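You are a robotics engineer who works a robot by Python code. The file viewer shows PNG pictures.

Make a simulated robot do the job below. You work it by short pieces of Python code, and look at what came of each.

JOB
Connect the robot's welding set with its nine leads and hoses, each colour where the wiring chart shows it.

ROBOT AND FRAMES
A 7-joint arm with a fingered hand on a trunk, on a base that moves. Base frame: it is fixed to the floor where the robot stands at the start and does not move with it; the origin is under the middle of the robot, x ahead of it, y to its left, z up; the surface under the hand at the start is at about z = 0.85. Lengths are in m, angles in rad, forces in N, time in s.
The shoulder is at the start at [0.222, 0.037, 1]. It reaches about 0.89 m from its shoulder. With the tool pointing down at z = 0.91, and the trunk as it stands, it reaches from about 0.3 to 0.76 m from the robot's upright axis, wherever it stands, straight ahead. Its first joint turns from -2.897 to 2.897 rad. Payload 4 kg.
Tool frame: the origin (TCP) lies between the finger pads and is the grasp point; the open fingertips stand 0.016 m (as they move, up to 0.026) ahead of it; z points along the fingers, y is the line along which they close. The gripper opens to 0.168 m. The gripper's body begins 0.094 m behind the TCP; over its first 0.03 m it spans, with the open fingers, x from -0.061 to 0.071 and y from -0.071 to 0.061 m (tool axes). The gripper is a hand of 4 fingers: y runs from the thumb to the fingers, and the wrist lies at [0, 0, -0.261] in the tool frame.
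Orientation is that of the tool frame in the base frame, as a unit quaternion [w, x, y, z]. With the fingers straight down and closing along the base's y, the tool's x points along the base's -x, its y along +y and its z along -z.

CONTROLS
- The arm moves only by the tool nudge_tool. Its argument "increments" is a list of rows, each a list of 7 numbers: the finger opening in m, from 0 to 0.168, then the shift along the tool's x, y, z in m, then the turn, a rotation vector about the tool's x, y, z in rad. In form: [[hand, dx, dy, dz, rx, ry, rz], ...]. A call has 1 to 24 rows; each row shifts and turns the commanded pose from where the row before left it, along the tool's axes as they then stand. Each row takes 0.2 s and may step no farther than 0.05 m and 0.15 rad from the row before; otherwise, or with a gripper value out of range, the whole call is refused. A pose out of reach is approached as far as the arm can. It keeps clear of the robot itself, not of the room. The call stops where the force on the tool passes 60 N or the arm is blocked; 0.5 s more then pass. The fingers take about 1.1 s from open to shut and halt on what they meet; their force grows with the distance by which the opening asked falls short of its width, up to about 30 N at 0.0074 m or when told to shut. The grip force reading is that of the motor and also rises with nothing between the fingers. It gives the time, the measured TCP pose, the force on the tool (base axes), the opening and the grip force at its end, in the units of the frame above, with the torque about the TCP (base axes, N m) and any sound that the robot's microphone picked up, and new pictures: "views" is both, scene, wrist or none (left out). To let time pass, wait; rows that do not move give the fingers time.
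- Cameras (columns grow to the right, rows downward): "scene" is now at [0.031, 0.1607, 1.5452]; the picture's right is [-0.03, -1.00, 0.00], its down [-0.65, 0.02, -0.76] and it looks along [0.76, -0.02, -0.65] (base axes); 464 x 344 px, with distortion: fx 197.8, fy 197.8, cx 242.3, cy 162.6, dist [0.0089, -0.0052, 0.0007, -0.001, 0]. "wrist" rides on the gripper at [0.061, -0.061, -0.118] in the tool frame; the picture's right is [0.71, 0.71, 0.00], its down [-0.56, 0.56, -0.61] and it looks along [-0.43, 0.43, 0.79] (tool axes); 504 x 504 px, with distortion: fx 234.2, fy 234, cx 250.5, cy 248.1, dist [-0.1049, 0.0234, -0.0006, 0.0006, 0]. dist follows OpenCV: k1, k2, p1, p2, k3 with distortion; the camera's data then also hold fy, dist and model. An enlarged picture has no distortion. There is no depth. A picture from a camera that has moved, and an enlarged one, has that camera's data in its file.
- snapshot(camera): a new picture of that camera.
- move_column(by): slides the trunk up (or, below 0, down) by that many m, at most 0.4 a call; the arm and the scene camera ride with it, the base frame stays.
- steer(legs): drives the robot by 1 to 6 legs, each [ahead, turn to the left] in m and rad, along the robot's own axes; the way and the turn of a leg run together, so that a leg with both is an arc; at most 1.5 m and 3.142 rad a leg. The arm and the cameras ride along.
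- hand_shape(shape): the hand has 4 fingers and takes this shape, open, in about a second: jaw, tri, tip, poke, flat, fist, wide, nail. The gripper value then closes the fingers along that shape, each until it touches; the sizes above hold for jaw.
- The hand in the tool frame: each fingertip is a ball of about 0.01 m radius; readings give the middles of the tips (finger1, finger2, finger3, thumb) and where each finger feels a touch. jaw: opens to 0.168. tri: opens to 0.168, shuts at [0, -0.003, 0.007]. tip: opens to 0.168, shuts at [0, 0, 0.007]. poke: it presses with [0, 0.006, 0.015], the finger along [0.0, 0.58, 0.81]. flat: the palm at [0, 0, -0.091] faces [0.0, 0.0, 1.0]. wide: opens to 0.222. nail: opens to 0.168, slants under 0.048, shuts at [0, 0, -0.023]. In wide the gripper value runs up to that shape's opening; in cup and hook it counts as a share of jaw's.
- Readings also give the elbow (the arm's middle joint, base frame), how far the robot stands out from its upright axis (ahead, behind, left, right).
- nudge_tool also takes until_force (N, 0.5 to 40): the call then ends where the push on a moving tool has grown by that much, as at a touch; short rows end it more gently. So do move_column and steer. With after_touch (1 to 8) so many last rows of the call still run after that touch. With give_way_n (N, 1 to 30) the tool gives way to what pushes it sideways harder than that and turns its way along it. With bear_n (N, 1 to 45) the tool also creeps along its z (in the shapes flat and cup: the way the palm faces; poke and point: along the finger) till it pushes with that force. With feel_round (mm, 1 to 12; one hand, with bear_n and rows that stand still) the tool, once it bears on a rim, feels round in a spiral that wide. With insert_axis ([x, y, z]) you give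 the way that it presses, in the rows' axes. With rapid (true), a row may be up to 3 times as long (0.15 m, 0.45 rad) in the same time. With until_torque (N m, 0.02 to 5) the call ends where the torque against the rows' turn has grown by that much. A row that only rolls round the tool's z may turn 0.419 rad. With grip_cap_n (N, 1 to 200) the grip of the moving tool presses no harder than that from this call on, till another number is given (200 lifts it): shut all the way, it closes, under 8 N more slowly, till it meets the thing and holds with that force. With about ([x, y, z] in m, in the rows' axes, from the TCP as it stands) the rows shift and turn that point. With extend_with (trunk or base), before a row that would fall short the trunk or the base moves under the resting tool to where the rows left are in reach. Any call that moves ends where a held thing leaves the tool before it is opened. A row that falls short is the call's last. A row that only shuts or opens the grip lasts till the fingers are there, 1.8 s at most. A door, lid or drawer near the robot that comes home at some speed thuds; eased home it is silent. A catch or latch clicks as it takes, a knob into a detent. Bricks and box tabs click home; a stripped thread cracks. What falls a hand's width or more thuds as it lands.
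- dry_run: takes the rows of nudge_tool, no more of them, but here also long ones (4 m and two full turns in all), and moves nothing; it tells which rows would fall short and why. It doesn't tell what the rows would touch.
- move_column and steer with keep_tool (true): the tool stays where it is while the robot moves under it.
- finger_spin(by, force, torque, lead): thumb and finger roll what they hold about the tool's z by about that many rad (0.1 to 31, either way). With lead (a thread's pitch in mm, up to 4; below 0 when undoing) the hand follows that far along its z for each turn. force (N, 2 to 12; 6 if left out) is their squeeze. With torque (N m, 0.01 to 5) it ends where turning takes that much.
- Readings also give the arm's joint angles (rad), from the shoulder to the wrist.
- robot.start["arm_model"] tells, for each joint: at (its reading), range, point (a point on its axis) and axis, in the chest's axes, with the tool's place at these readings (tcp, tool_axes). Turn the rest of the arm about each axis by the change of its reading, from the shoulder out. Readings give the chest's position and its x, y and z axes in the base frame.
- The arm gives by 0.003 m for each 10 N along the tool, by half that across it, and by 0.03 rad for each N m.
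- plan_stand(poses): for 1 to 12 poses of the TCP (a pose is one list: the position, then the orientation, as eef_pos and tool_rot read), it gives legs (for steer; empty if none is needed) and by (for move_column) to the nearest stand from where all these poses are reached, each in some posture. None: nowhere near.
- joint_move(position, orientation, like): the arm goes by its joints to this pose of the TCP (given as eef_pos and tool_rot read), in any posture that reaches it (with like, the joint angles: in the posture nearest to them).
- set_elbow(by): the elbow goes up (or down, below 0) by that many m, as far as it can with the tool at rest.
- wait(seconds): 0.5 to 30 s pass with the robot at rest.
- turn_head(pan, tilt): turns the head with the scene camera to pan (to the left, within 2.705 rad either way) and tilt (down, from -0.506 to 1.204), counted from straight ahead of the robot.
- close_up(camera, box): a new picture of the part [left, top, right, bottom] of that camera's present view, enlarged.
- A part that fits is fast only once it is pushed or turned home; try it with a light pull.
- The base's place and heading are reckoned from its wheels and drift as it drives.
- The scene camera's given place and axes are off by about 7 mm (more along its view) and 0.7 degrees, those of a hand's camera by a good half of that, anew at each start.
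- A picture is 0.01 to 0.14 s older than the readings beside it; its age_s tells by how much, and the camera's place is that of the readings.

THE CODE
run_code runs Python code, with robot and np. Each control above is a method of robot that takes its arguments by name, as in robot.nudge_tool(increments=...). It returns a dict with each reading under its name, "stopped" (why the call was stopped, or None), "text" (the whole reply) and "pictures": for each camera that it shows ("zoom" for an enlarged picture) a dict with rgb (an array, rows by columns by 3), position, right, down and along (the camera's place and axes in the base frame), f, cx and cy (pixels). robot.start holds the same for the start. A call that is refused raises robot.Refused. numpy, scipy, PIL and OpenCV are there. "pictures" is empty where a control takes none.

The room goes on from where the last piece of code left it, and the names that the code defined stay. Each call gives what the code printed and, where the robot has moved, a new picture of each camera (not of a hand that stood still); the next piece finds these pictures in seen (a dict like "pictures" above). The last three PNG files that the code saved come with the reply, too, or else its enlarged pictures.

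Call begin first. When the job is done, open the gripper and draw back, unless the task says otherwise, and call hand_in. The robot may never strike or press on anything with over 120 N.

Request:
begin()

```text
The code runs in /workdir/runs/start0.
t: 0.0
eef_pos: [0.3635, 0.2186, 1.2301]
tool_rot: [0.0, -0.001, 1.0, 0.001]
ft_force: [0.0, -0.4, 0.1]
moment: [0.02, 0.0, -0.04]
opening: 0.1678
gripper_force: 0.0
shape: jaw
fingertips: [[0.0936, 0.0006, 0.007], [-0.0002, 0.0918, 0.0073], [-0.0927, -0.0007, 0.0068], [0.0, -0.0921, 0.0073]]
joint angles: [-0.227, -0.679, -0.208, 1.367, 0.0, 1.984, -0.665]
elbow: [0.2133, 0.0217, 1.3414]
trunk travel left (down, up): [-0.564, 0.026]
robot x, y, heading: [0.0009, -0.0008, 0.003]
stands out: [0.468, 0.255, 0.322, 0.267]
chest position: [-0.0008, -0.0006, 1.0805]
chest axes: [[1.0, 0.0, 0.0], [0.0, 1.0, -0.0001], [0.0, 0.0001, 1.0]]
head pan, tilt: [-0.028, 0.703]
at 0 s; pictures: scene, wrist
```

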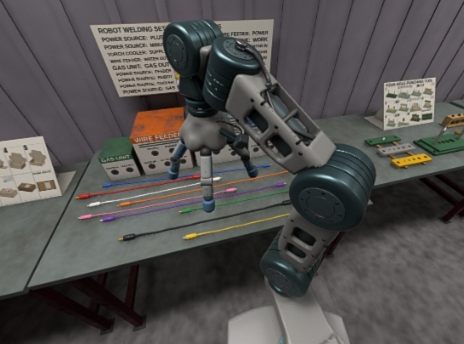

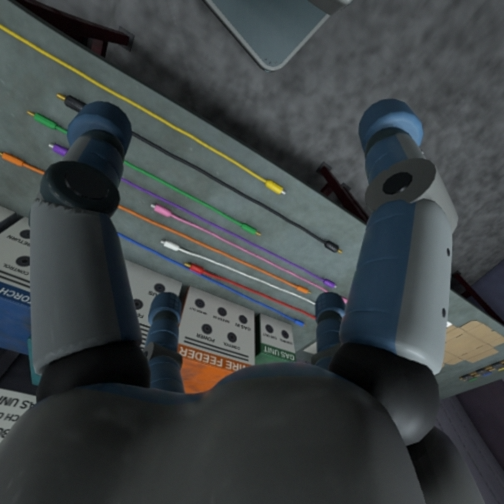

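```python
import json
for k,v in robot.start.items():
    if k not in ('pictures','text'): print(k, v)
print(robot.start['pictures']['scene'].keys())
for c in ['scene','wrist']:
    p=robot.start['pictures'][c]
    print({k:v for k,v in p.items() if k!='rgb'})
r=robot.close_up(camera='scene', box=[85,10,285,110])
print(r['text'])
```

```text
stopped None
t 0.0
eef_pos [0.3635, 0.2186, 1.2301]
tool_rot [0.0, -0.001, 1.0, 0.001]
ft_force [0.0, -0.4, 0.1]
moment [0.02, 0.0, -0.04]
opening 0.1678
gripper_force 0.0
shape jaw
fingertips [[0.0936, 0.0006, 0.007], [-0.0002, 0.0918, 0.0073], [-0.0927, -0.0007, 0.0068], [0.0, -0.0921, 0.0073]]
joint angles [-0.227, -0.679, -0.208, 1.367, 0.0, 1.984, -0.665]
elbow [0.2133, 0.0217, 1.3414]
trunk travel left (down, up) [-0.564, 0.026]
robot x, y, heading [0.0009, -0.0008, 0.003]
stands out [0.468, 0.255, 0.322, 0.267]
chest position [-0.0008, -0.0006, 1.0805]
chest axes [[1.0, 0.0, 0.0], [0.0, 1.0, -0.0001], [0.0, 0.0001, 1.0]]
head pan, tilt [-0.028, 0.703]
arm_model {'at': [-0.22724, -0.67823, -0.20857, 1.36624, -0.00035, 1.98392, -0.66514], 'range': [[-2.86234, 2.86234], [-2.35619, 2.35619], [-1.46608, 2.05949], [0.03491, 2.56563], [-1.46608, 1.46608], [-2.00713, 2.00713], [-3.00197, 3.00197]], 'point': [[0.06, -0.0001, -0.1597], [0.2217, 0.0373, -0.0797], [0.2217, 0.0373, 0.0001], [0.2099, 0.0222, 0.2641], [0.3206, 0.1633, 0.382], [0.3629, 0.2172, 0.412], [0.3629, 0.2172, 0.342]], 'axis': [[0.0, 0.0001, -1.0], [0.0, 0.0001, -1.0], [-0.7867, 0.6173, 0.0001], [-0.7867, 0.6173, 0.0001], [0.2478, 0.3159, -0.9159], [-0.7869, 0.6171, -0.0001], [0.0001, 0.0001, -1.0]], 'slides': [False, False, False, False, False, False, False], 'tcp': [0.363, 0.2172, 0.1512], 'tool_axes': [[-1.0, -0.0001, -0.0001], [-0.0001, 1.0, 0.0001], [0.0001, 0.0001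, -1.0]]}
dict_keys(['position', 'right', 'down', 'along', 'f', 'cx', 'cy', 'fy', 'dist', 'model', 'age_s', 'rgb'])
{'position': array([0.031 , 0.1607, 1.5452]), 'right': array([-2.770e-02, -9.996e-01,  1.000e-04]), 'down': array([-0.6468,  0.0179, -0.7624]), 'along': array([ 0.7622, -0.0212, -0.647 ]), 'f': 197.8, 'cx': 242.3, 'cy': 162.6, 'fy': 197.8, 'dist': array([ 0.0089, -0.0052,  0.0007, -0.001 ,  0.    ]), 'model': 'radial', 'age_s': 0.124}
{'position': array([0.3027, 0.1545, 1.3493]), 'right': array([-0.708 ,  0.7062,  0.0012]), 'down': array([0.5571, 0.5574, 0.6157]), 'along': array([ 0.4341,  0.4365, -0.788 ]), 'f': 234.2, 'cx': 250.5, 'cy': 248.1, 'fy': 234.0, 'dist': array([-0.1049,  0.0234, -0.0006,  0.0006,  0.    ]), 'model': 'radial', 'age_s': 0.099}
2.33 times; it has an f, cx and cy of its own
at 0 s; pictures: 002_zoom.png
```

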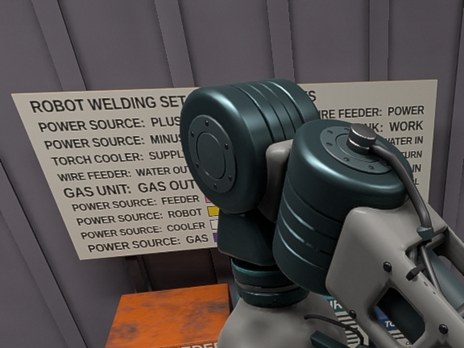

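```python
import numpy as np, cv2, time
from scipy.spatial.transform import Rotation as Rot
from PIL import Image
np.set_printoptions(precision=4, suppress=True, linewidth=160)
S={'last':robot.start,'open':0.168}
def q2R(q): return Rot.from_quat([q[1],q[2],q[3],q[0]]).as_matrix()
def R2q(R):
    q=Rot.from_matrix(R).as_quat(); return [float(q[3]),float(q[0]),float(q[1]),float(q[2])]
def upd(r):
    if 'eef_pos' in r: S['last']=r
    return r
def pose():
    r=S['last']; return np.array(r['eef_pos'],float), q2R(r['tool_rot'])
def brief(r):
    print('t',r.get('t'),'pos',r.get('eef_pos'),'q',r.get('tool_rot'),'F',r.get('ft_force'),'M',r.get('moment'),'open',r.get('opening'),'gf',r.get('gripper_force'),'stop',r.get('stopped'))
def rows_to(p0,R0,p1,R1,op,step=0.045,rstep=0.14,nmin=1):
    rv=Rot.from_matrix(R0.T@R1).as_rotvec()
    n=max(nmin,int(np.ceil(np.linalg.norm(p1-p0)/step)),int(np.ceil(np.linalg.norm(rv)/rstep)))
    rows=[];R=R0.copy()
    d=(p1-p0)/n
    for i in range(n):
        rows.append([float(op)]+[float(x) for x in R.T@d]+[float(x) for x in rv/n])
        R=R@Rot.from_rotvec(rv/n).as_matrix()
    return rows
RD=np.array([[-1,0,0],[0,1,0],[0,0,-1.]])
p,R=pose()
rows=rows_to(p,R,np.array([0.33,-0.30,1.23]),RD,0.168)
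print(robot.dry_run(increments=rows)['text'])
```

```text
every row is in reach
fingertips at the last pose, as now bent (base frame): [[0.236, -0.301, 1.225], [0.329, -0.208, 1.225], [0.422, -0.301, 1.225], [0.328, -0.394, 1.225]]
at 0 s; pictures: scene, wrist
```

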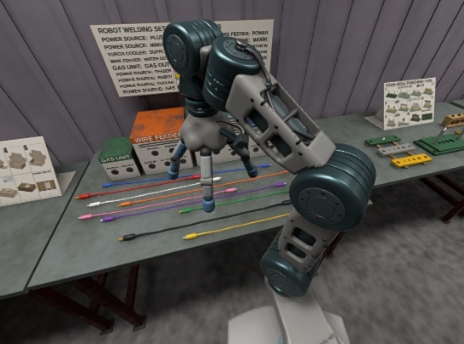

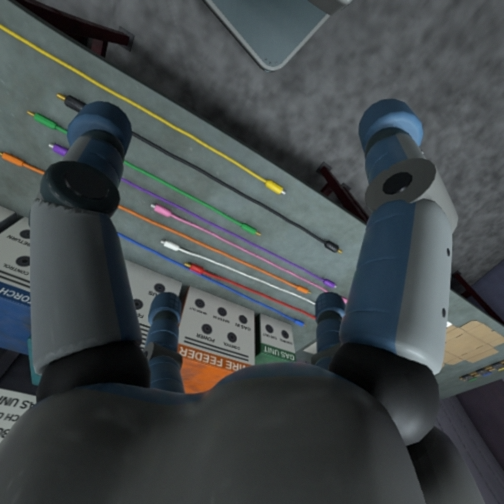

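```python
r=upd(robot.nudge_tool(increments=rows)); brief(r); print(r['joint angles'], r['elbow'])
def save(pic,name,scale=1):
    im=Image.fromarray(np.asarray(pic['rgb']).astype(np.uint8))
    if scale!=1: im=im.resize((int(im.width*scale),int(im.height*scale)),Image.LANCZOS)
    im.save(name)
z=robot.close_up(camera='scene', box=[85,0,285,110])['pictures']['zoom']; save(z,'chart.png',2)
z=robot.close_up(camera='scene', box=[70,90,330,260])['pictures']['zoom']; save(z,'units.png',2)
```

```text
t 3.1 pos [0.329, -0.3013, 1.232] q [0.0, -0.002, 1.0, 0.001] F [-0.1, -0.4, 0.3] M [-0.01, 0.01, -0.01] open 0.1678 gf 0.1 stop None
[1.37, -0.843, -0.031, 1.182, 0.003, 1.993, -2.103] [0.1175, -0.1773, 1.3444]
at 3 s; pictures: scene, wrist, chart.png, units.png
```

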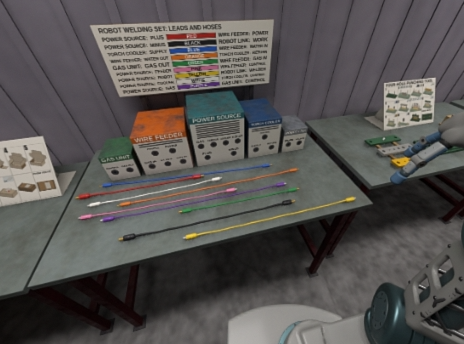

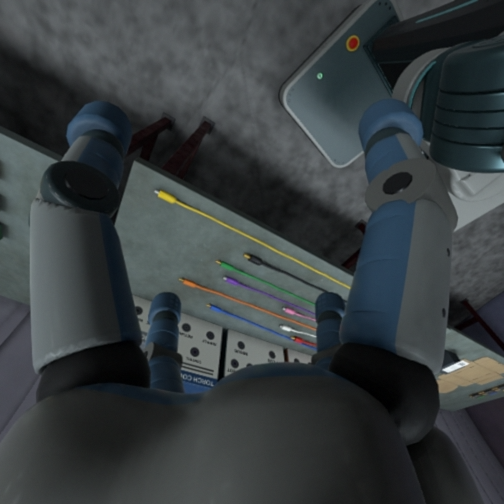

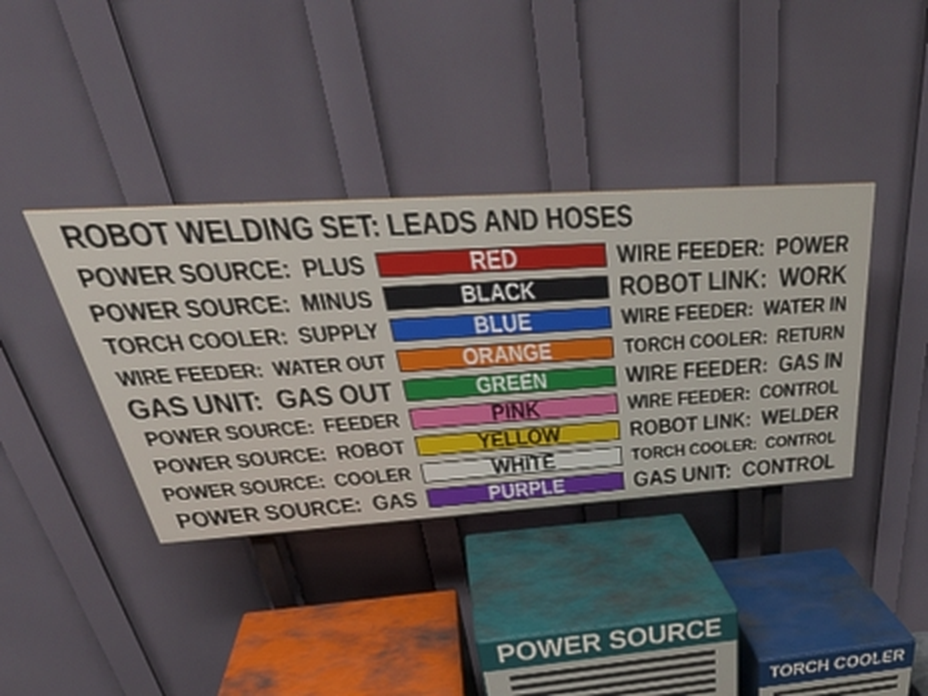

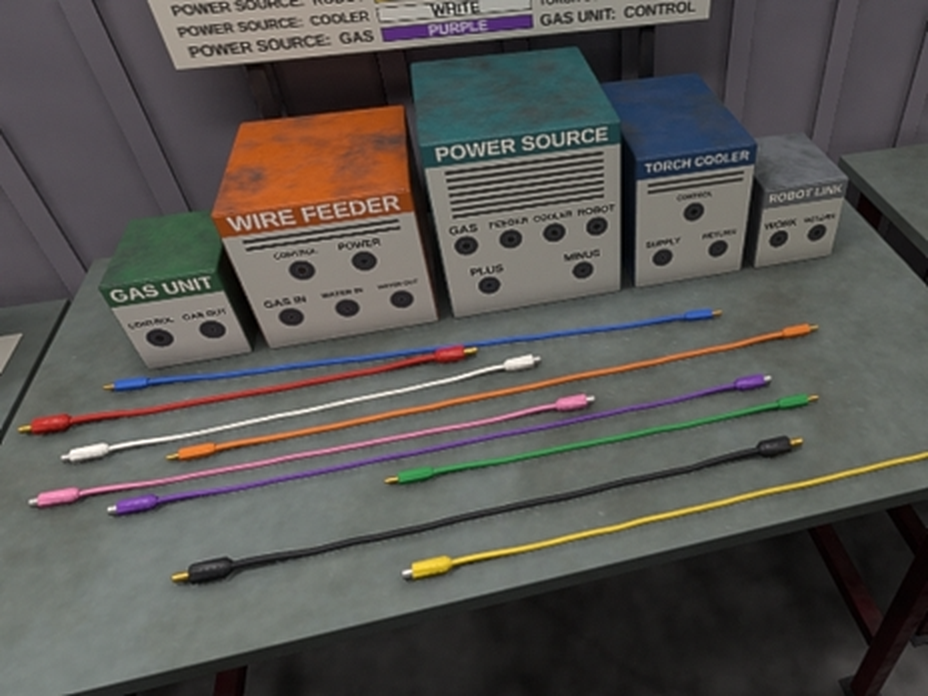

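```python
z1=robot.close_up(camera='scene', box=[95,125,195,185])['pictures']['zoom']; save(z1,'a.png',2)
z2=robot.close_up(camera='scene', box=[185,105,310,175])['pictures']['zoom']; save(z2,'b.png',2)
z3=robot.close_up(camera='scene', box=[95,20,280,100])['pictures']['zoom']; save(z3,'c.png',2)
print({k:v for k,v in z1.items() if k!='rgb'}, z1['rgb'].shape)
```

```text
{'position': array([0.031 , 0.1605, 1.5455]), 'right': array([-0.0277, -0.9996,  0.    ]), 'down': array([-0.6468,  0.0179, -0.7624]), 'along': array([ 0.7621, -0.0211, -0.6471]), 'f': 924.5, 'cx': 684.6, 'cy': 209.3, 'age_s': 0.098} (348, 464, 3)
at 3 s; pictures: a.png, b.png, c.png
```

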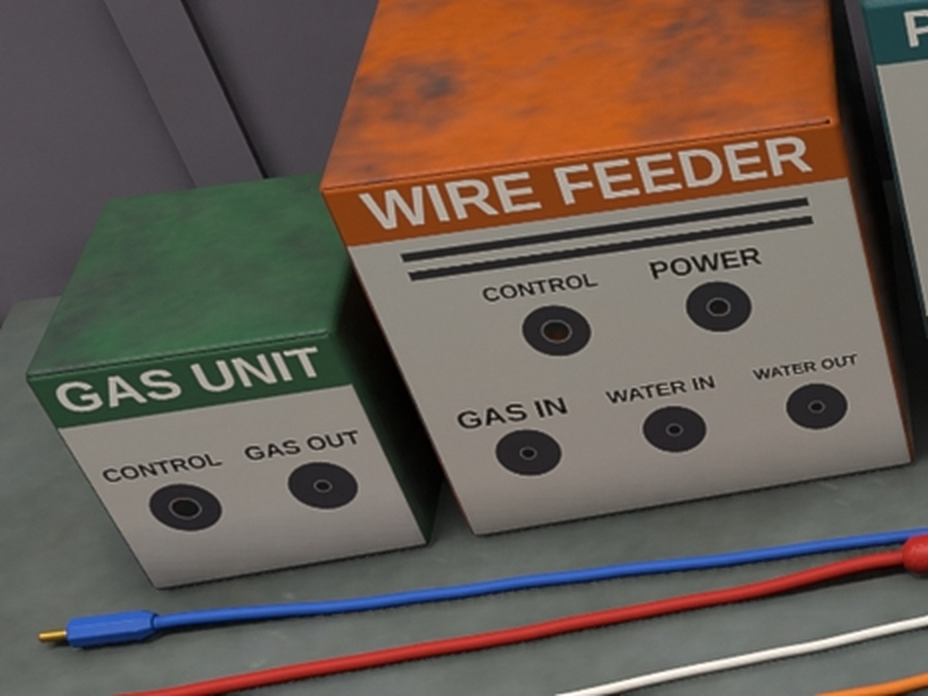

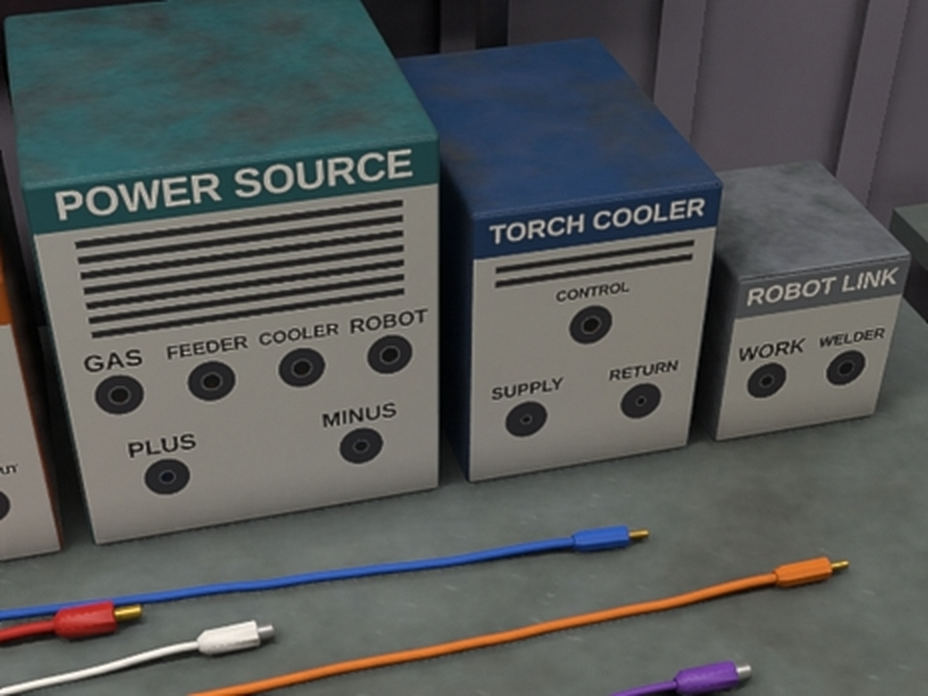

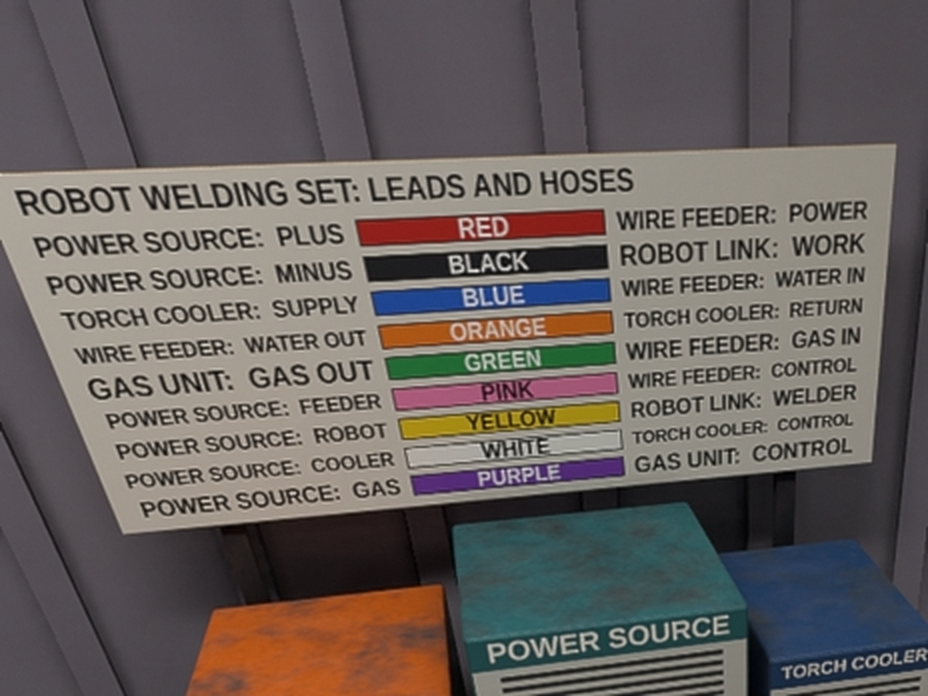

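```python
def ray(pic,u,v):
    f=pic['f']; fy=pic.get('fy',f)
    if 'dist' in pic and pic['dist'] is not None:
        K=np.array([[f,0,pic['cx']],[0,fy,pic['cy']],[0,0,1]])
        x,y=cv2.undistortPointsIter(np.array([[[u,v]]],float),K,np.array(pic['dist']),None,None,(3,50,1e-9))[0,0]
    else: x,y=(u-pic['cx'])/f,(v-pic['cy'])/fy
    d=np.array(pic['right'])*x+np.array(pic['down'])*y+np.array(pic['along'])
    return np.array(pic['position']),d/np.linalg.norm(d)
def onz(pic,u,v,z=0.85):
    o,d=ray(pic,u,v); return o+d*(z-o[2])/d[2]
def onplane(pic,u,v,p0,n):
    o,d=ray(pic,u,v); return o+d*((p0-o)@n)/(d@n)
def proj(pic,P):
    P=np.atleast_2d(P)-np.array(pic['position'])
    X=np.stack([P@pic['right'],P@pic['down'],P@pic['along']],1)
    f=pic['f']; fy=pic.get('fy',f)
    K=np.array([[f,0,pic['cx']],[0,fy,pic['cy']],[0,0,1]])
    d=np.array(pic['dist']) if 'dist' in pic else np.zeros(5)
    return cv2.projectPoints(X,np.zeros(3),np.zeros(3),K,d)[0][:,0]
h=lambda a:(a-0.5)/2
for n,pic,u,v in [('gasBL',z1,157,588),('gasBR',z1,427,543),('wfBL',z1,476,535),('wfBR',z1,912,462),('psBL',z2,96,544),('psBR',z2,438,487),('tcBL',z2,472,480),('tcBR',z2,687,445),('rlBL',z2,717,439),('rlBR',z2,873,414)]:
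    print(n,onz(pic,h(u),h(v)))
for n,u,v in [('blueL',125,384),('blueR',700,315),('redL',48,424),('redR',452,353),('whiteL',88,453),('whiteR',520,362),('orL',195,451),('orR',797,330),('pinkL',58,497),('pinkR',572,402),('purL',138,504),('purR',750,382),('grL',415,474),('grR',793,402),('blkL',210,570),('blkR',774,446),('yelL',430,567)]:
    print(n,onz(z,h(u),h(v),0.858))
sc=seen['scene']
for n,u,v in [('yelR',349,200),('tableFL',28,288),('tableFR',371,200),('tableBR',305,122)]:
    print(n,onz(sc,u,v))
```

```text
gasBL [0.7308 0.7778 0.85  ]
gasBR [0.7611 0.6484 0.85  ]
wfBL [0.7666 0.6241 0.85  ]
wfBR [0.8198 0.3977 0.85  ]
psBL [0.8258 0.3742 0.85  ]
psBR [0.8835 0.1274 0.85  ]
tcBL [0.8911 0.1015 0.85  ]
tcBR [ 0.9297 -0.0675  0.85  ]
rlBL [ 0.9367 -0.0921  0.85  ]
rlBR [ 0.9659 -0.2223  0.85  ]
blueL [0.6957 0.7895 0.858 ]
blueR [0.8128 0.0123 0.858 ]
redL [0.6292 0.8518 0.858 ]
redR [0.7426 0.3656 0.858 ]
whiteL [0.5822 0.7776 0.858 ]
whiteR [0.7224 0.2701 0.858 ]
orL [0.5817 0.6504 0.858 ]
orR [ 0.7763 -0.1231  0.858 ]
pinkL [0.5203 0.7784 0.858 ]
pinkR [0.6476 0.1977 0.858 ]
purL [0.5084 0.6831 0.858 ]
purR [ 0.6764 -0.0378  0.858 ]
grL [0.5407 0.3792 0.858 ]
grR [ 0.6397 -0.0871  0.858 ]
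blkL [0.4257 0.5698 0.858 ]
blkR [ 0.5698 -0.0484  0.858 ]
yelL [0.4227 0.3418 0.858 ]
yelR [ 0.5808 -0.3288  0.85  ]
tableFL [0.2681 0.8186 0.85  ]
tableFR [ 0.5783 -0.4264  0.85  ]
tableBR [ 1.2873 -0.3239  0.85  ]
at 3 s; pictures: none, as the robot has not moved
```

```python
print(S['last']['text'])
r=upd(robot.turn_head(pan=-0.9,tilt=0.5))
def still(op,n=1,**k):
    return upd(robot.nudge_tool(increments=[[op,0,0,0,0,0,0]]*n,**k))
ims=[]
for sh in ['jaw','tri','tip','nail']:
    r=upd(robot.hand_shape(shape=sh)); print(sh,'open',r['opening'],r['fingertips'])
    row=[]
    for op in [0.05,0.02]:
        r=still(op,2); print('   ',op,r['opening'],r['fingertips'],r['gripper_force'])
    zz=robot.close_up(camera='scene', box=[150,60,350,230])['pictures']['zoom']
    w=robot.snapshot(camera='wrist')['pictures']['wrist']
    ims.append(np.vstack([cv2.resize(zz['rgb'],(464,348)),cv2.resize(w['rgb'],(464,464))]))
Image.fromarray(np.hstack(ims)).save('shapes.png')
```

```text
t: 3.1
eef_pos: [0.329, -0.3013, 1.232]
tool_rot: [0.0, -0.002, 1.0, 0.001]
ft_force: [-0.1, -0.4, 0.3]
moment: [-0.01, 0.01, -0.01]
opening: 0.1678
gripper_force: 0.1
shape: jaw
fingertips: [[0.0936, 0.0006, 0.007], [-0.0002, 0.0918, 0.0073], [-0.0927, -0.0007, 0.0068], [0.0, -0.0921, 0.0073]]
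joint angles: [1.37, -0.843, -0.031, 1.182, 0.003, 1.993, -2.103]
elbow: [0.1175, -0.1773, 1.3444]
joints allow a turn about the tool's z of: [5.585, -0.873]
trunk travel left (down, up): [-0.564, 0.026]
robot x, y, heading: [0.0009, -0.0008, 0.003]
stands out: [0.435, 0.255, 0.267, 0.406]
chest position: [-0.0008, -0.0007, 1.0808]
chest axes: [[1.0, 0.0, 0.0], [0.0, 1.0, 0.0], [0.0, 0.0, 1.0]]
head pan, tilt: [-0.028, 0.703]
jaw open 0.1678 [[0.0936, 0.0006, 0.007], [-0.0002, 0.0918, 0.0073], [-0.0927, -0.0007, 0.0068], [0.0, -0.0921, 0.0073]]
    0.05 0.0504 [[0.0333, -0.0008, 0.0056], [-0.0004, 0.033, 0.0063], [-0.0327, 0.0001, 0.0063], [0.0005, -0.0346, 0.0053]] 0.0
    0.02 0.0183 [[0.0185, -0.0013, 0.0064], [-0.0006, 0.0181, 0.0054], [-0.0173, 0.0002, 0.0064], [0.0002, -0.0175, 0.0062]] 0.0
tri open 0.1679 [[0.0911, 0.0, 0.0083], [0.0003, 0.0913, 0.0081], [-0.0907, 0.0, 0.0081], [0.0002, -0.0921, 0.007]]
    0.05 0.0497 [[0.0339, 0.0003, 0.0062], [0.0001, 0.0339, 0.0061], [-0.0349, 0.0004, 0.0061], [0.0007, -0.0339, 0.0069]] 0.1
    0.02 0.0192 [[0.0194, -0.0001, 0.0071], [-0.0001, 0.0192, 0.0057], [-0.0186, -0.0004, 0.0072], [0.0003, -0.0197, 0.0071]] 0.0
tip open 0.1676 [[0.1195, -0.0006, -0.0085], [0.0004, 0.0922, 0.0077], [-0.1196, 0.0002, -0.0088], [0.0006, -0.0927, 0.007]]
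    0.05 0.0493 [[0.1238, -0.0005, -0.0135], [-0.0002, 0.0343, 0.0072], [-0.1244, -0.0001, -0.0128], [-0.0004, -0.0347, 0.0075]] 0.0
    0.02 0.0189 [[0.1243, 0.0, -0.0121], [0.0006, 0.0181, 0.0053], [-0.1242, 0.0, -0.0122], [0.0007, -0.0192, 0.0076]] 0.1
nail open 0.1681 [[0.1243, 0.0, -0.0121], [-0.0006, 0.0914, 0.0084], [-0.1245, -0.0003, -0.0134], [-0.0003, -0.0924, 0.0069]]
    0.05 0.0502 [[0.1228, 0.0006, -0.0125], [-0.0011, 0.0324, -0.0212], [-0.1228, 0.0, -0.0121], [-0.0011, -0.0342, -0.0211]] 0.0
    0.02 0.02 [[0.1228, 0.0006, -0.0125], [0.0004, 0.019, -0.0243], [-0.1228, 0.0, -0.0121], [0.0003, -0.0189, -0.0247]] 0.0
at 25 s; pictures: scene, wrist, shapes.png
```

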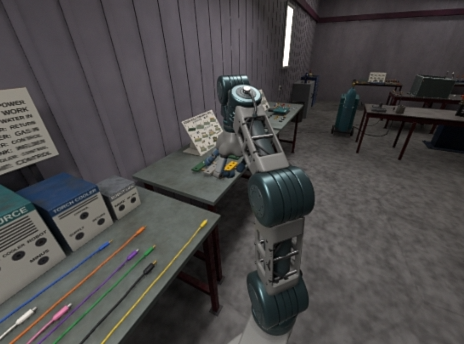

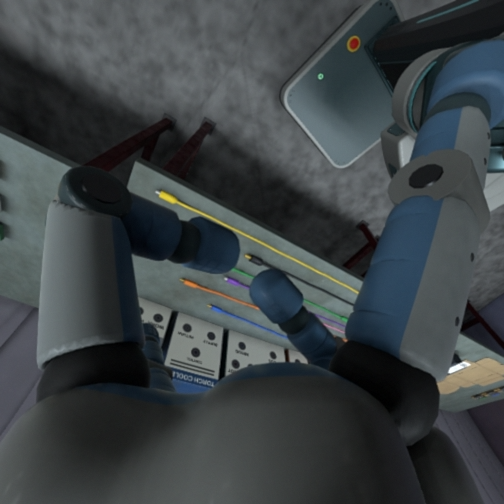

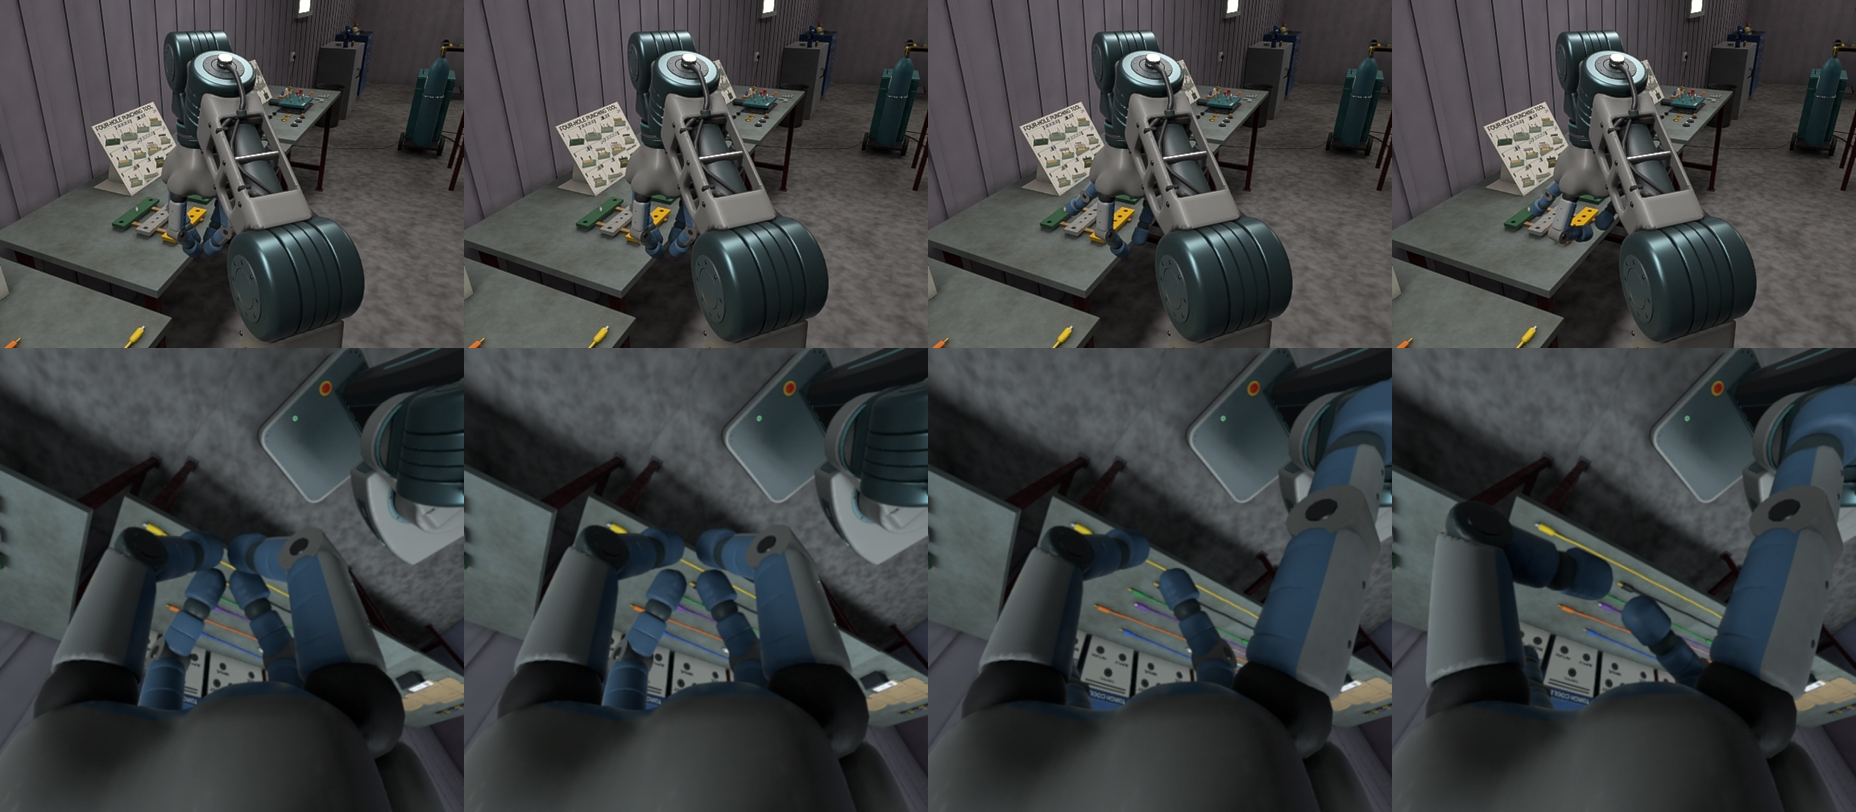

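```python
for sh in ['poke','flat','fist','tri','jaw']:
    r=upd(robot.hand_shape(shape=sh)); print(sh,'open',r['opening'],r['fingertips'])
    for op in [0.08,0.035,0.01,0.0]:
        r=still(op,2); print('   ',op,r['opening'],r['fingertips'],r['gripper_force'])
print(r['text'])
r=still(0.04,2)
```

```text
poke open 0.0001 [[0.0199, -0.0001, -0.0242], [0.0009, 0.0188, -0.0237], [-0.0199, 0.0001, -0.0233], [0.0006, 0.0039, 0.0049]]
    0.08 0.0001 [[0.0205, -0.0003, -0.0262], [-0.0001, 0.0212, -0.0266], [-0.0199, 0.0001, -0.0258], [-0.0004, -0.0004, 0.0069]] 0.1
    0.035 0.0001 [[0.0205, -0.0003, -0.0262], [-0.0001, 0.0212, -0.0266], [-0.0199, 0.0001, -0.0258], [-0.0004, -0.0004, 0.0069]] 0.1
    0.01 0.0001 [[0.0205, -0.0003, -0.0262], [-0.0001, 0.0212, -0.0266], [-0.0199, 0.0001, -0.0258], [-0.0004, -0.0004, 0.0069]] 0.0
    0.0 0.0001 [[0.0205, -0.0003, -0.0262], [-0.0001, 0.0212, -0.0266], [-0.0199, 0.0001, -0.0258], [-0.0004, -0.0004, 0.0069]] 0.0
flat open 0.0001 [[0.0272, 0.0005, 0.0174], [-0.0002, 0.0337, 0.0176], [-0.0266, 0.0005, 0.0152], [0.0001, 0.0233, -0.0037]]
    0.08 0.0001 [[0.0252, 0.0006, 0.0167], [-0.0001, 0.0345, 0.0189], [-0.0272, 0.0, 0.0166], [-0.0003, 0.0211, -0.0024]] 0.1
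    0.035 0.0001 [[0.0252, 0.0006, 0.0167], [-0.0001, 0.0345, 0.0189], [-0.0272, 0.0, 0.0166], [-0.0003, 0.0211, -0.0024]] 0.1
    0.01 0.0001 [[0.0252, 0.0006, 0.0167], [-0.0001, 0.0345, 0.0189], [-0.0272, 0.0, 0.0166], [-0.0003, 0.0211, -0.0024]] 0.1
    0.0 0.0001 [[0.0252, 0.0006, 0.0167], [-0.0001, 0.0345, 0.0189], [-0.0272, 0.0, 0.0166], [-0.0003, 0.0211, -0.0024]] 0.2
fist open 0.0001 [[0.0067, 0.0004, 0.008], [-0.0004, 0.0167, 0.0132], [-0.0068, -0.0003, 0.0087], [0.0002, 0.0108, -0.0035]]
    0.08 0.0001 [[0.0065, -0.0005, 0.0032], [0.0003, 0.0159, 0.0089], [-0.0052, -0.0003, 0.004], [-0.0001, 0.0102, -0.0083]] 0.1
    0.035 0.0001 [[0.0065, -0.0005, 0.0032], [0.0003, 0.0159, 0.0089], [-0.0052, -0.0003, 0.004], [-0.0001, 0.0102, -0.0083]] 0.1
    0.01 0.0001 [[0.0065, -0.0005, 0.0032], [0.0003, 0.0159, 0.0089], [-0.0052, -0.0003, 0.004], [-0.0001, 0.0102, -0.0083]] 0.1
    0.0 0.0001 [[0.0065, -0.0005, 0.0032], [0.0003, 0.0159, 0.0089], [-0.0052, -0.0003, 0.004], [-0.0001, 0.0102, -0.0083]] 0.1
tri open 0.1672 [[0.0826, 0.0002, 0.0103], [0.0004, 0.0692, 0.0149], [-0.0738, -0.0004, 0.0113], [-0.0002, -0.0855, 0.0095]]
    0.08 0.0791 [[0.0482, 0.0006, 0.0072], [0.0, 0.0492, 0.0064], [-0.0489, 0.0001, 0.0069], [0.0002, -0.0487, 0.0079]] 0.0
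    0.035 0.035 [[0.0254, 0.0004, 0.0065], [0.0004, 0.0264, 0.0054], [-0.0258, 0.0001, 0.0075], [0.0007, -0.0266, 0.0056]] 0.1
    0.01 0.0102 [[0.0136, -0.0007, 0.0071], [0.0008, 0.0148, 0.0078], [-0.0142, -0.0004, 0.0064], [0.0004, -0.014, 0.007]] 0.0
    0.0 0.0 [[0.0085, -0.0001, 0.0072], [-0.0006, 0.0077, 0.0075], [-0.0091, 0.0005, 0.0067], [-0.0003, -0.0079, 0.0058]] 30.2
jaw open 0.1675 [[0.0826, -0.0006, 0.0105], [0.0005, 0.0836, 0.0107], [-0.0838, -0.0003, 0.0098], [0.0002, -0.0887, 0.0092]]
    0.08 0.0788 [[0.0493, 0.0, 0.007], [0.0006, 0.0499, 0.0066], [-0.0492, 0.0006, 0.0068], [0.0002, -0.0492, 0.0066]] 0.1
    0.035 0.0351 [[0.0264, 0.0004, 0.0063], [0.0002, 0.0268, 0.0055], [-0.0249, -0.0007, 0.0063], [0.0001, -0.0258, 0.0061]] 0.0
    0.01 0.0123 [[0.0088, 0.0001, 0.0038], [-0.0002, 0.0114, 0.0038], [-0.0088, -0.0001, 0.0044], [-0.0001, -0.0109, 0.0035]] 12.6
    0.0 0.0 [[0.0087, -0.0002, 0.0071], [0.0003, 0.0088, 0.0076], [-0.0079, -0.0005, 0.0063], [-0.0001, -0.0087, 0.0068]] 29.5
t: 93.5
eef_pos: [0.3294, -0.3013, 1.2321]
tool_rot: [0.0, -0.001, 1.0, 0.001]
ft_force: [-0.1, -0.9, 0.1]
mean force: [0.14, -0.07, 0.01]
moment: [0.0, -0.01, 0.0]
opening: 0.0
gripper_force: 29.5
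shape: jaw
fingertips: [[0.0087, -0.0002, 0.0071], [0.0003, 0.0088, 0.0076], [-0.0079, -0.0005, 0.0063], [-0.0001, -0.0087, 0.0068]]
joint angles: [1.368, -0.841, -0.033, 1.183, 0.0, 1.991, -2.098]
elbow: [0.1182, -0.1745, 1.3452]
joints allow a turn about the tool's z of: [5.585, -0.873]
trunk travel left (down, up): [-0.564, 0.026]
robot x, y, heading: [0.0009, -0.0008, 0.003]
stands out: [0.389, 0.255, 0.267, 0.385]
chest position: [-0.0008, -0.0008, 1.0808]
chest axes: [[1.0, 0.0, 0.0], [0.0, 1.0, 0.0001], [0.0, -0.0001, 1.0]]
head pan, tilt: [-0.902, 0.499]
at 95 s; pictures: scene, wrist
```

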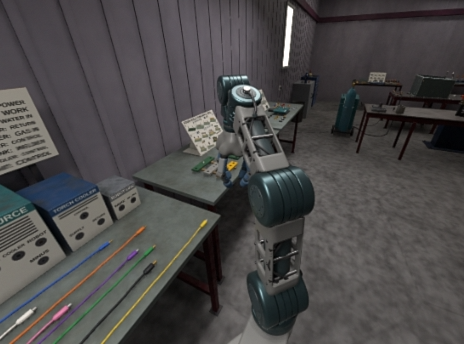

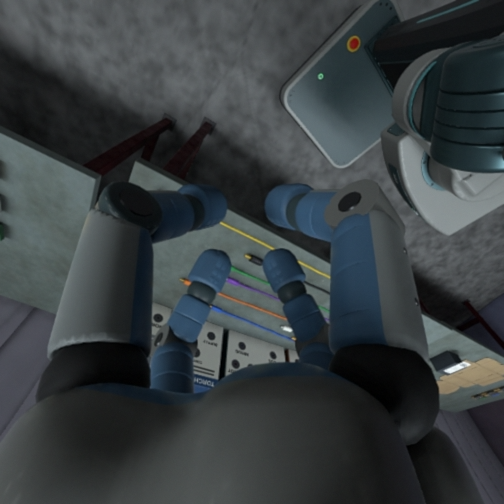

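```python
AM=robot.start['arm_model']
Q0=np.array(AM['at']); PT=np.array(AM['point']); AX=np.array(AM['axis']); AX/=np.linalg.norm(AX,axis=1)[:,None]; RNG=np.array(AM['range'])
def rodr(a,t):
    K=np.array([[0,-a[2],a[1]],[a[2],0,-a[0]],[-a[1],a[0],0]]); return np.eye(3)+np.sin(t)*K+(1-np.cos(t))*K@K
def fk(q):
    R=np.eye(3);t=np.zeros(3);pts=[];axs=[]
    for i in range(7):
        pts.append(R@PT[i]+t); axs.append(R@AX[i])
        Ri=rodr(AX[i],q[i]-Q0[i]); ti=PT[i]-Ri@PT[i]
        t=R@ti+t; R=R@Ri
    return R@np.array(AM['tcp'])+t, R@np.array(AM['tool_axes']).T, np.array(pts), np.array(axs)
r=S['last']; p,R,pts,_=fk(r['joint angles']); print(p+np.array(r['chest position']), R2q(R), r['eef_pos'])
print(pts+np.array(r['chest position']))
A=np.radians(13.2); XT=np.array([np.cos(A),np.sin(A),0]); YT=np.array([-np.sin(A),np.cos(A),0]); ZT=np.array([0,0,1.])
T=np.stack([XT,YT,ZT],1)
sk=[('G_CTRL',z1,185,508),('G_OUT',z1,322,485),('W_CTRL',z1,556,330),('W_POWER',z1,718,306),('W_GAS',z1,528,453),('W_WIN',z1,674,429),('W_WOUT',z1,816,406),
('P_GAS',z2,119,395),('P_FEEDER',z2,211,381),('P_COOLER',z2,301,368),('P_ROBOT',z2,389,354),('P_PLUS',z2,167,476),('P_MINUS',z2,361,445),('T_CTRL',z2,590,324),('T_SUP',z2,526,419),('T_RET',z2,640,400),('R_WORK',z2,766,380),('R_WELD',z2,845,368)]
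SK0={}
for n,pic,u,v in sk:
    SK0[n]=T.T@onplane(pic,h(u),h(v),XT*0.889,XT); print(n,SK0[n])
for n,pic,u,v in [('gasTL',z1,27,378),('wfTL',z1,321,190),('psTL',z2,22,188),('tcTL',z2,471,213),('rlTL',z2,738,278)]:
    print(n,T.T@onplane(pic,h(u),h(v),XT*0.889,XT))
print([k for k in dir(robot) if not k.startswith('_')])
```

```text
[ 0.3297 -0.3014  1.2331] [0.00029725328643443664, -8.449086605140332e-05, 0.9999999484592382, -8.708213447049036e-05] [0.3294, -0.3013, 1.2321]
[[ 0.0592 -0.0009  0.9211]
 [ 0.0926 -0.1635  1.0011]
 [ 0.0927 -0.1635  1.0809]
 [ 0.1162 -0.1772  1.3442]
 [ 0.2704 -0.267   1.4634]
 [ 0.3295 -0.3014  1.4939]
 [ 0.3295 -0.3014  1.4239]]
G_CTRL [0.889  0.558  0.8998]
G_OUT [0.889  0.4928 0.9005]
W_CTRL [0.889  0.3576 0.975 ]
W_POWER [0.889  0.2785 0.975 ]
W_GAS [0.889  0.392  0.8999]
W_WIN [0.889  0.3177 0.9003]
W_WOUT [0.889  0.2435 0.9005]
P_GAS [0.889  0.1428 0.975 ]
P_FEEDER [0.889  0.0813 0.9753]
P_COOLER [0.889  0.0197 0.975 ]
P_ROBOT [ 0.889  -0.042   0.9758]
P_PLUS [0.889  0.1193 0.9011]
P_MINUS [ 0.889  -0.02    0.9012]
T_CTRL [ 0.889  -0.1885  0.9761]
T_SUP [ 0.889  -0.1444  0.9008]
T_RET [ 0.889  -0.2337  0.9016]
R_WORK [ 0.889  -0.3358  0.9015]
R_WELD [ 0.889  -0.4019  0.9009]
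gasTL [0.889  0.5916 0.9922]
wfTL [0.889  0.4348 1.0719]
psTL [0.889  0.1787 1.1315]
tcTL [ 0.889  -0.0986  1.0763]
rlTL [ 0.889  -0.2986  0.9966]
['Refused', 'start']
at 95 s; pictures: none, as the robot has not moved
```

```python
from scipy.optimize import least_squares
UT=np.array([1,-1,0])/np.sqrt(2); VT=np.array([1,1,0])/np.sqrt(2); ZZ=np.array([0,0,1.])
GT=np.stack([UT,VT,ZZ],1)   # columns u,v,z in the tool frame
def Rz(a): return rodr(np.array([0,0,1.]),a)
def graspR(head,tilt,spin=0.0):
    a=np.array([np.cos(head),np.sin(head),0]); Z=np.array([0,0,1.])
    z=a*np.sin(tilt)-Z*np.cos(tilt); u=a*np.cos(tilt)+Z*np.sin(tilt); v=np.cross(z,u)
    return np.stack([u,v,z],1)@Rz(spin)@GT.T
def ik_ch(p,R,q,iters=60,marg=0.05):
    q=np.array(q,float); lo=RNG[:,0]+marg; hi=RNG[:,1]-marg
    for it in range(iters):
        pe,Re,pts,axs=fk(q)
        e=np.r_[p-pe,0.3*Rot.from_matrix(R@Re.T).as_rotvec()]
        if np.linalg.norm(e)<2e-4: break
        J=np.vstack([np.cross(axs,pe-pts).T,0.3*axs.T])
        free=np.ones(7,bool)
        for k in range(3):
            Jf=J*free
            dq=Jf.T@np.linalg.solve(Jf@Jf.T+1e-4*np.eye(6),e)
            bad=((q<=lo+1e-9)&(dq<0))|((q>=hi-1e-9)&(dq>0))
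            if not bad.any(): break
            free&=~bad
        m=np.abs(dq).max()
        if m>0.4: dq*=0.4/m
        q=np.clip(q+dq,lo,hi)
    return q,np.linalg.norm(e)
def ik_all(p,R,base,chz,n=12,q7pos=True,rng=np.random.default_rng(0)):
    B=Rz(base[2]); pc=B.T@(p-np.array([base[0],base[1],chz])); Rc=B.T@R
    out=[]
    for i in range(n):
        q=np.array([rng.uniform(-2,2),rng.uniform(-2,2),rng.uniform(0,1),rng.uniform(0.5,1.8),0,1.2,rng.uniform(0,3) if q7pos else rng.uniform(-3,3)])
        q,e=ik_ch(pc,Rc,q)
        if e<1e-3 and (q[6]>-1.0 or not q7pos): out.append((np.min(np.minimum(q-RNG[:,0],RNG[:,1]-q)),q))
    out.sort(key=lambda x:-x[0]); return out
# in table coordinates
t0=time.time()
for name,P,hd in [('ins low',[0.84,0,0.91],0),('ins high',[0.84,0,0.985],0),('pickR far',[0.79,0,0.87],-np.pi/2),('pickR near',[0.5,0,0.87],-np.pi/2),('pickL far',[0.85,0,0.87],np.pi/2),('pickL near',[0.5,0,0.87],np.pi/2)]:
    print(name)
    for by in [-0.6,-0.3,0,0.3,0.6]:
        o=ik_all(np.array(P),graspR(hd,np.radians(42)),(0.12,by,0),1.08,n=8)
        print('   by',by,len(o),(round(o[0][0],2),o[0][1].round(2)) if o else '')
print(time.time()-t0)
```

```text
ins low
   by -0.6 0 
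   by -0.3 7 (np.float64(0.42), array([ 0.62, -1.57,  1.27,  0.51,  0.79,  0.7 ,  2.58]))
   by 0 7 (np.float64(0.78), array([-0.87,  1.24,  0.58,  1.78, -0.24,  0.08,  2.1 ]))
   by 0.3 7 (np.float64(0.93), array([ 0.08,  0.74,  0.7 ,  1.59, -0.53,  0.27,  1.84]))
   by 0.6 0 
ins high
   by -0.6 0 
   by -0.3 7 (np.float64(0.56), array([-1.64,  1.34,  0.91,  0.9 ,  0.24,  0.61,  2.44]))
   by 0 8 (np.float64(0.85), array([-0.94,  1.32,  0.47,  1.66, -0.26,  0.31,  2.15]))
   by 0.3 7 (np.float64(0.93), array([ 0.2 ,  0.58,  0.52,  1.59, -0.54,  0.41,  1.95]))
   by 0.6 0 
pickR far
   by -0.6 0 
   by -0.3 0 
   by 0 6 (np.float64(0.06), array([-0.71,  0.43,  1.3 ,  0.65,  1.41,  0.86,  2.94]))
   by 0.3 7 (np.float64(0.12), array([-0.51,  0.81,  1.2 ,  0.81,  0.91,  0.63,  2.89]))
   by 0.6 0 
pickR near
   by -0.6 0 
   by -0.3 2 (np.float64(0.1), array([-0.12, -0.98,  1.14,  0.98, -1.2 ,  1.91,  0.03]))
   by 0 0 
   by 0.3 0 
   by 0.6 4 (np.float64(0.46), array([-0.37,  1.58,  1.08,  1.01,  0.26,  0.35,  2.54]))
pickL far
   by -0.6 0 
   by -0.3 0 
   by 0 0 
   by 0.3 0 
   by 0.6 0 
pickL near
   by -0.6 7 (np.float64(0.91), array([-0.02, -1.16,  0.83,  1.5 , -0.26,  0.12,  2.09]))
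   by -0.3 7 (np.float64(0.31), array([ 0.68, -1.44,  0.46,  2.25, -0.51, -0.1 ,  1.63]))
   by 0 7 (np.float64(0.52), array([ 1.68, -1.49,  0.6 ,  2.05, -0.84,  0.49,  1.01]))
   by 0.3 6 (np.float64(0.5), array([ 0.85,  0.33,  0.8 ,  1.65, -0.96,  1.26,  0.45]))
   by 0.6 0 
8.976024627685547
at 95 s; pictures: none, as the robot has not moved
```

```python
def run_rows(rows,**k):
    r=None
    for i in range(0,len(rows),24):
        r=upd(robot.nudge_tool(increments=rows[i:i+24],**k))
        if r['stopped']: print('STOPPED',r['stopped']); break
    return r
def goto(p1,R1=None,op=None,step=0.045,rstep=0.14,nmin=1,**k):
    p,R=pose()
    if R1 is None: R1=R
    if op is None: op=S['open']
    S['open']=op
    return run_rows(rows_to(p,R,np.array(p1,float),R1,op,step,rstep,nmin),**k)
S['open']=0.168
r=run_rows([[0.168,0,0,0,0,0,0.4]]*11); brief(r); print(r['joint angles'])
hd=np.radians(-55)
r=goto([0.28,-0.46,1.08],graspR(hd,np.radians(-12))); brief(r); print(r['joint angles'],r['stands out'])
w=robot.snapshot(camera='wrist')['pictures']['wrist']; save(w,'w.png',2)
```

```text
t 97.3 pos [0.3273, -0.2994, 1.2321] q [0.0, 0.807, -0.59, -0.001] F [-0.3, 0.3, 0.5] M [-0.02, 0.02, 0.01] open 0.1671 gf 0.1 stop None
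[0.749, 0.157, -0.171, 1.328, 0.0, 1.988, 1.927]
t 98.9 pos [0.2801, -0.4626, 1.0801] q [0.008, -0.64, 0.761, 0.105] F [0.2, 0.0, 0.5] M [-0.02, 0.01, -0.02] open 0.1671 gf 0.0 stop None
[0.97, 0.272, 0.333, 1.3, -0.421, 1.723, 2.491] [0.383, 0.255, 0.267, 0.579]
at 99 s; pictures: scene, wrist, w.png
```

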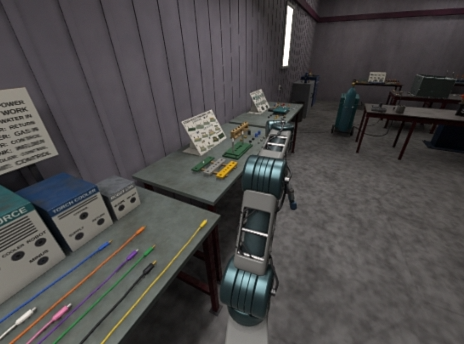

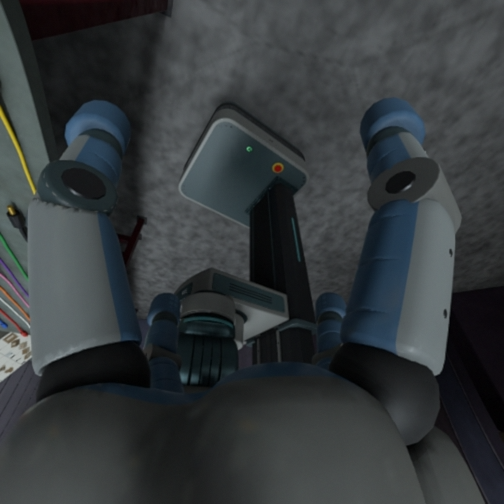

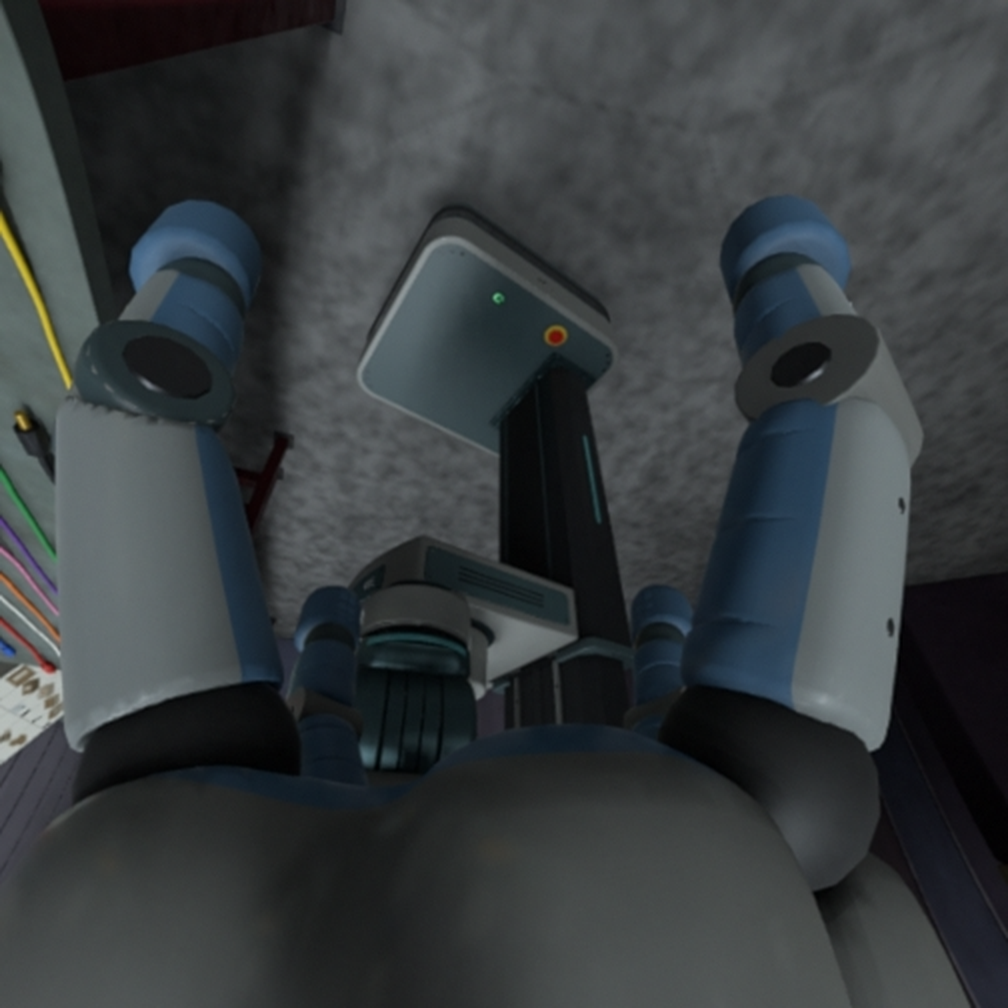

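```python
w=seen['wrist']
for n,u,v in [('plateFR',225,118),('plateFL',180,188),('plateRR',305,178)]:
    print(n,[onz(w,u,v,zz).round(3) for zz in (0.15,0.25)])
for n,u,v in [('link bottom',207,293),('carr corner',213,270),('carr cornerL',176,290),('carr rear',287,295)]:
    o,d=ray(w,u,v); print(n,[(o+d*t).round(3) for t in (0.35,0.42,0.5,0.57,0.65)])
r=upd(robot.turn_head(pan=0.23,tilt=0.95)); sc=r['pictures']['scene']; save(sc,'s.png',2); print(sc['position'])
```

```text
plateFR [array([ 0.211, -0.183,  0.15 ]), array([ 0.224, -0.219,  0.25 ])]
plateFL [array([0.224, 0.258, 0.15 ]), array([0.236, 0.179, 0.25 ])]
plateRR [array([-0.272, -0.165,  0.15 ]), array([-0.212, -0.203,  0.25 ])]
link bottom [array([ 0.22 , -0.27 ,  1.009]), array([ 0.196, -0.213,  0.976]), array([ 0.168, -0.149,  0.937]), array([ 0.143, -0.092,  0.904]), array([ 0.115, -0.028,  0.866])]
carr corner [array([ 0.223, -0.288,  0.98 ]), array([ 0.199, -0.235,  0.941]), array([ 0.172, -0.175,  0.896]), array([ 0.148, -0.122,  0.856]), array([ 0.121, -0.061,  0.812])]
carr cornerL [array([ 0.261, -0.254,  1.011]), array([ 0.245, -0.195,  0.978]), array([ 0.227, -0.126,  0.94 ]), array([ 0.21 , -0.067,  0.907]), array([0.192, 0.001, 0.869])]
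carr rear [array([ 0.123, -0.335,  1.011]), array([ 0.079, -0.291,  0.978]), array([ 0.029, -0.241,  0.94 ]), array([-0.014, -0.198,  0.907]), array([-0.064, -0.148,  0.869])]
[0.0154 0.1805 1.5241]
at 101 s; pictures: scene, wrist, s.png
```

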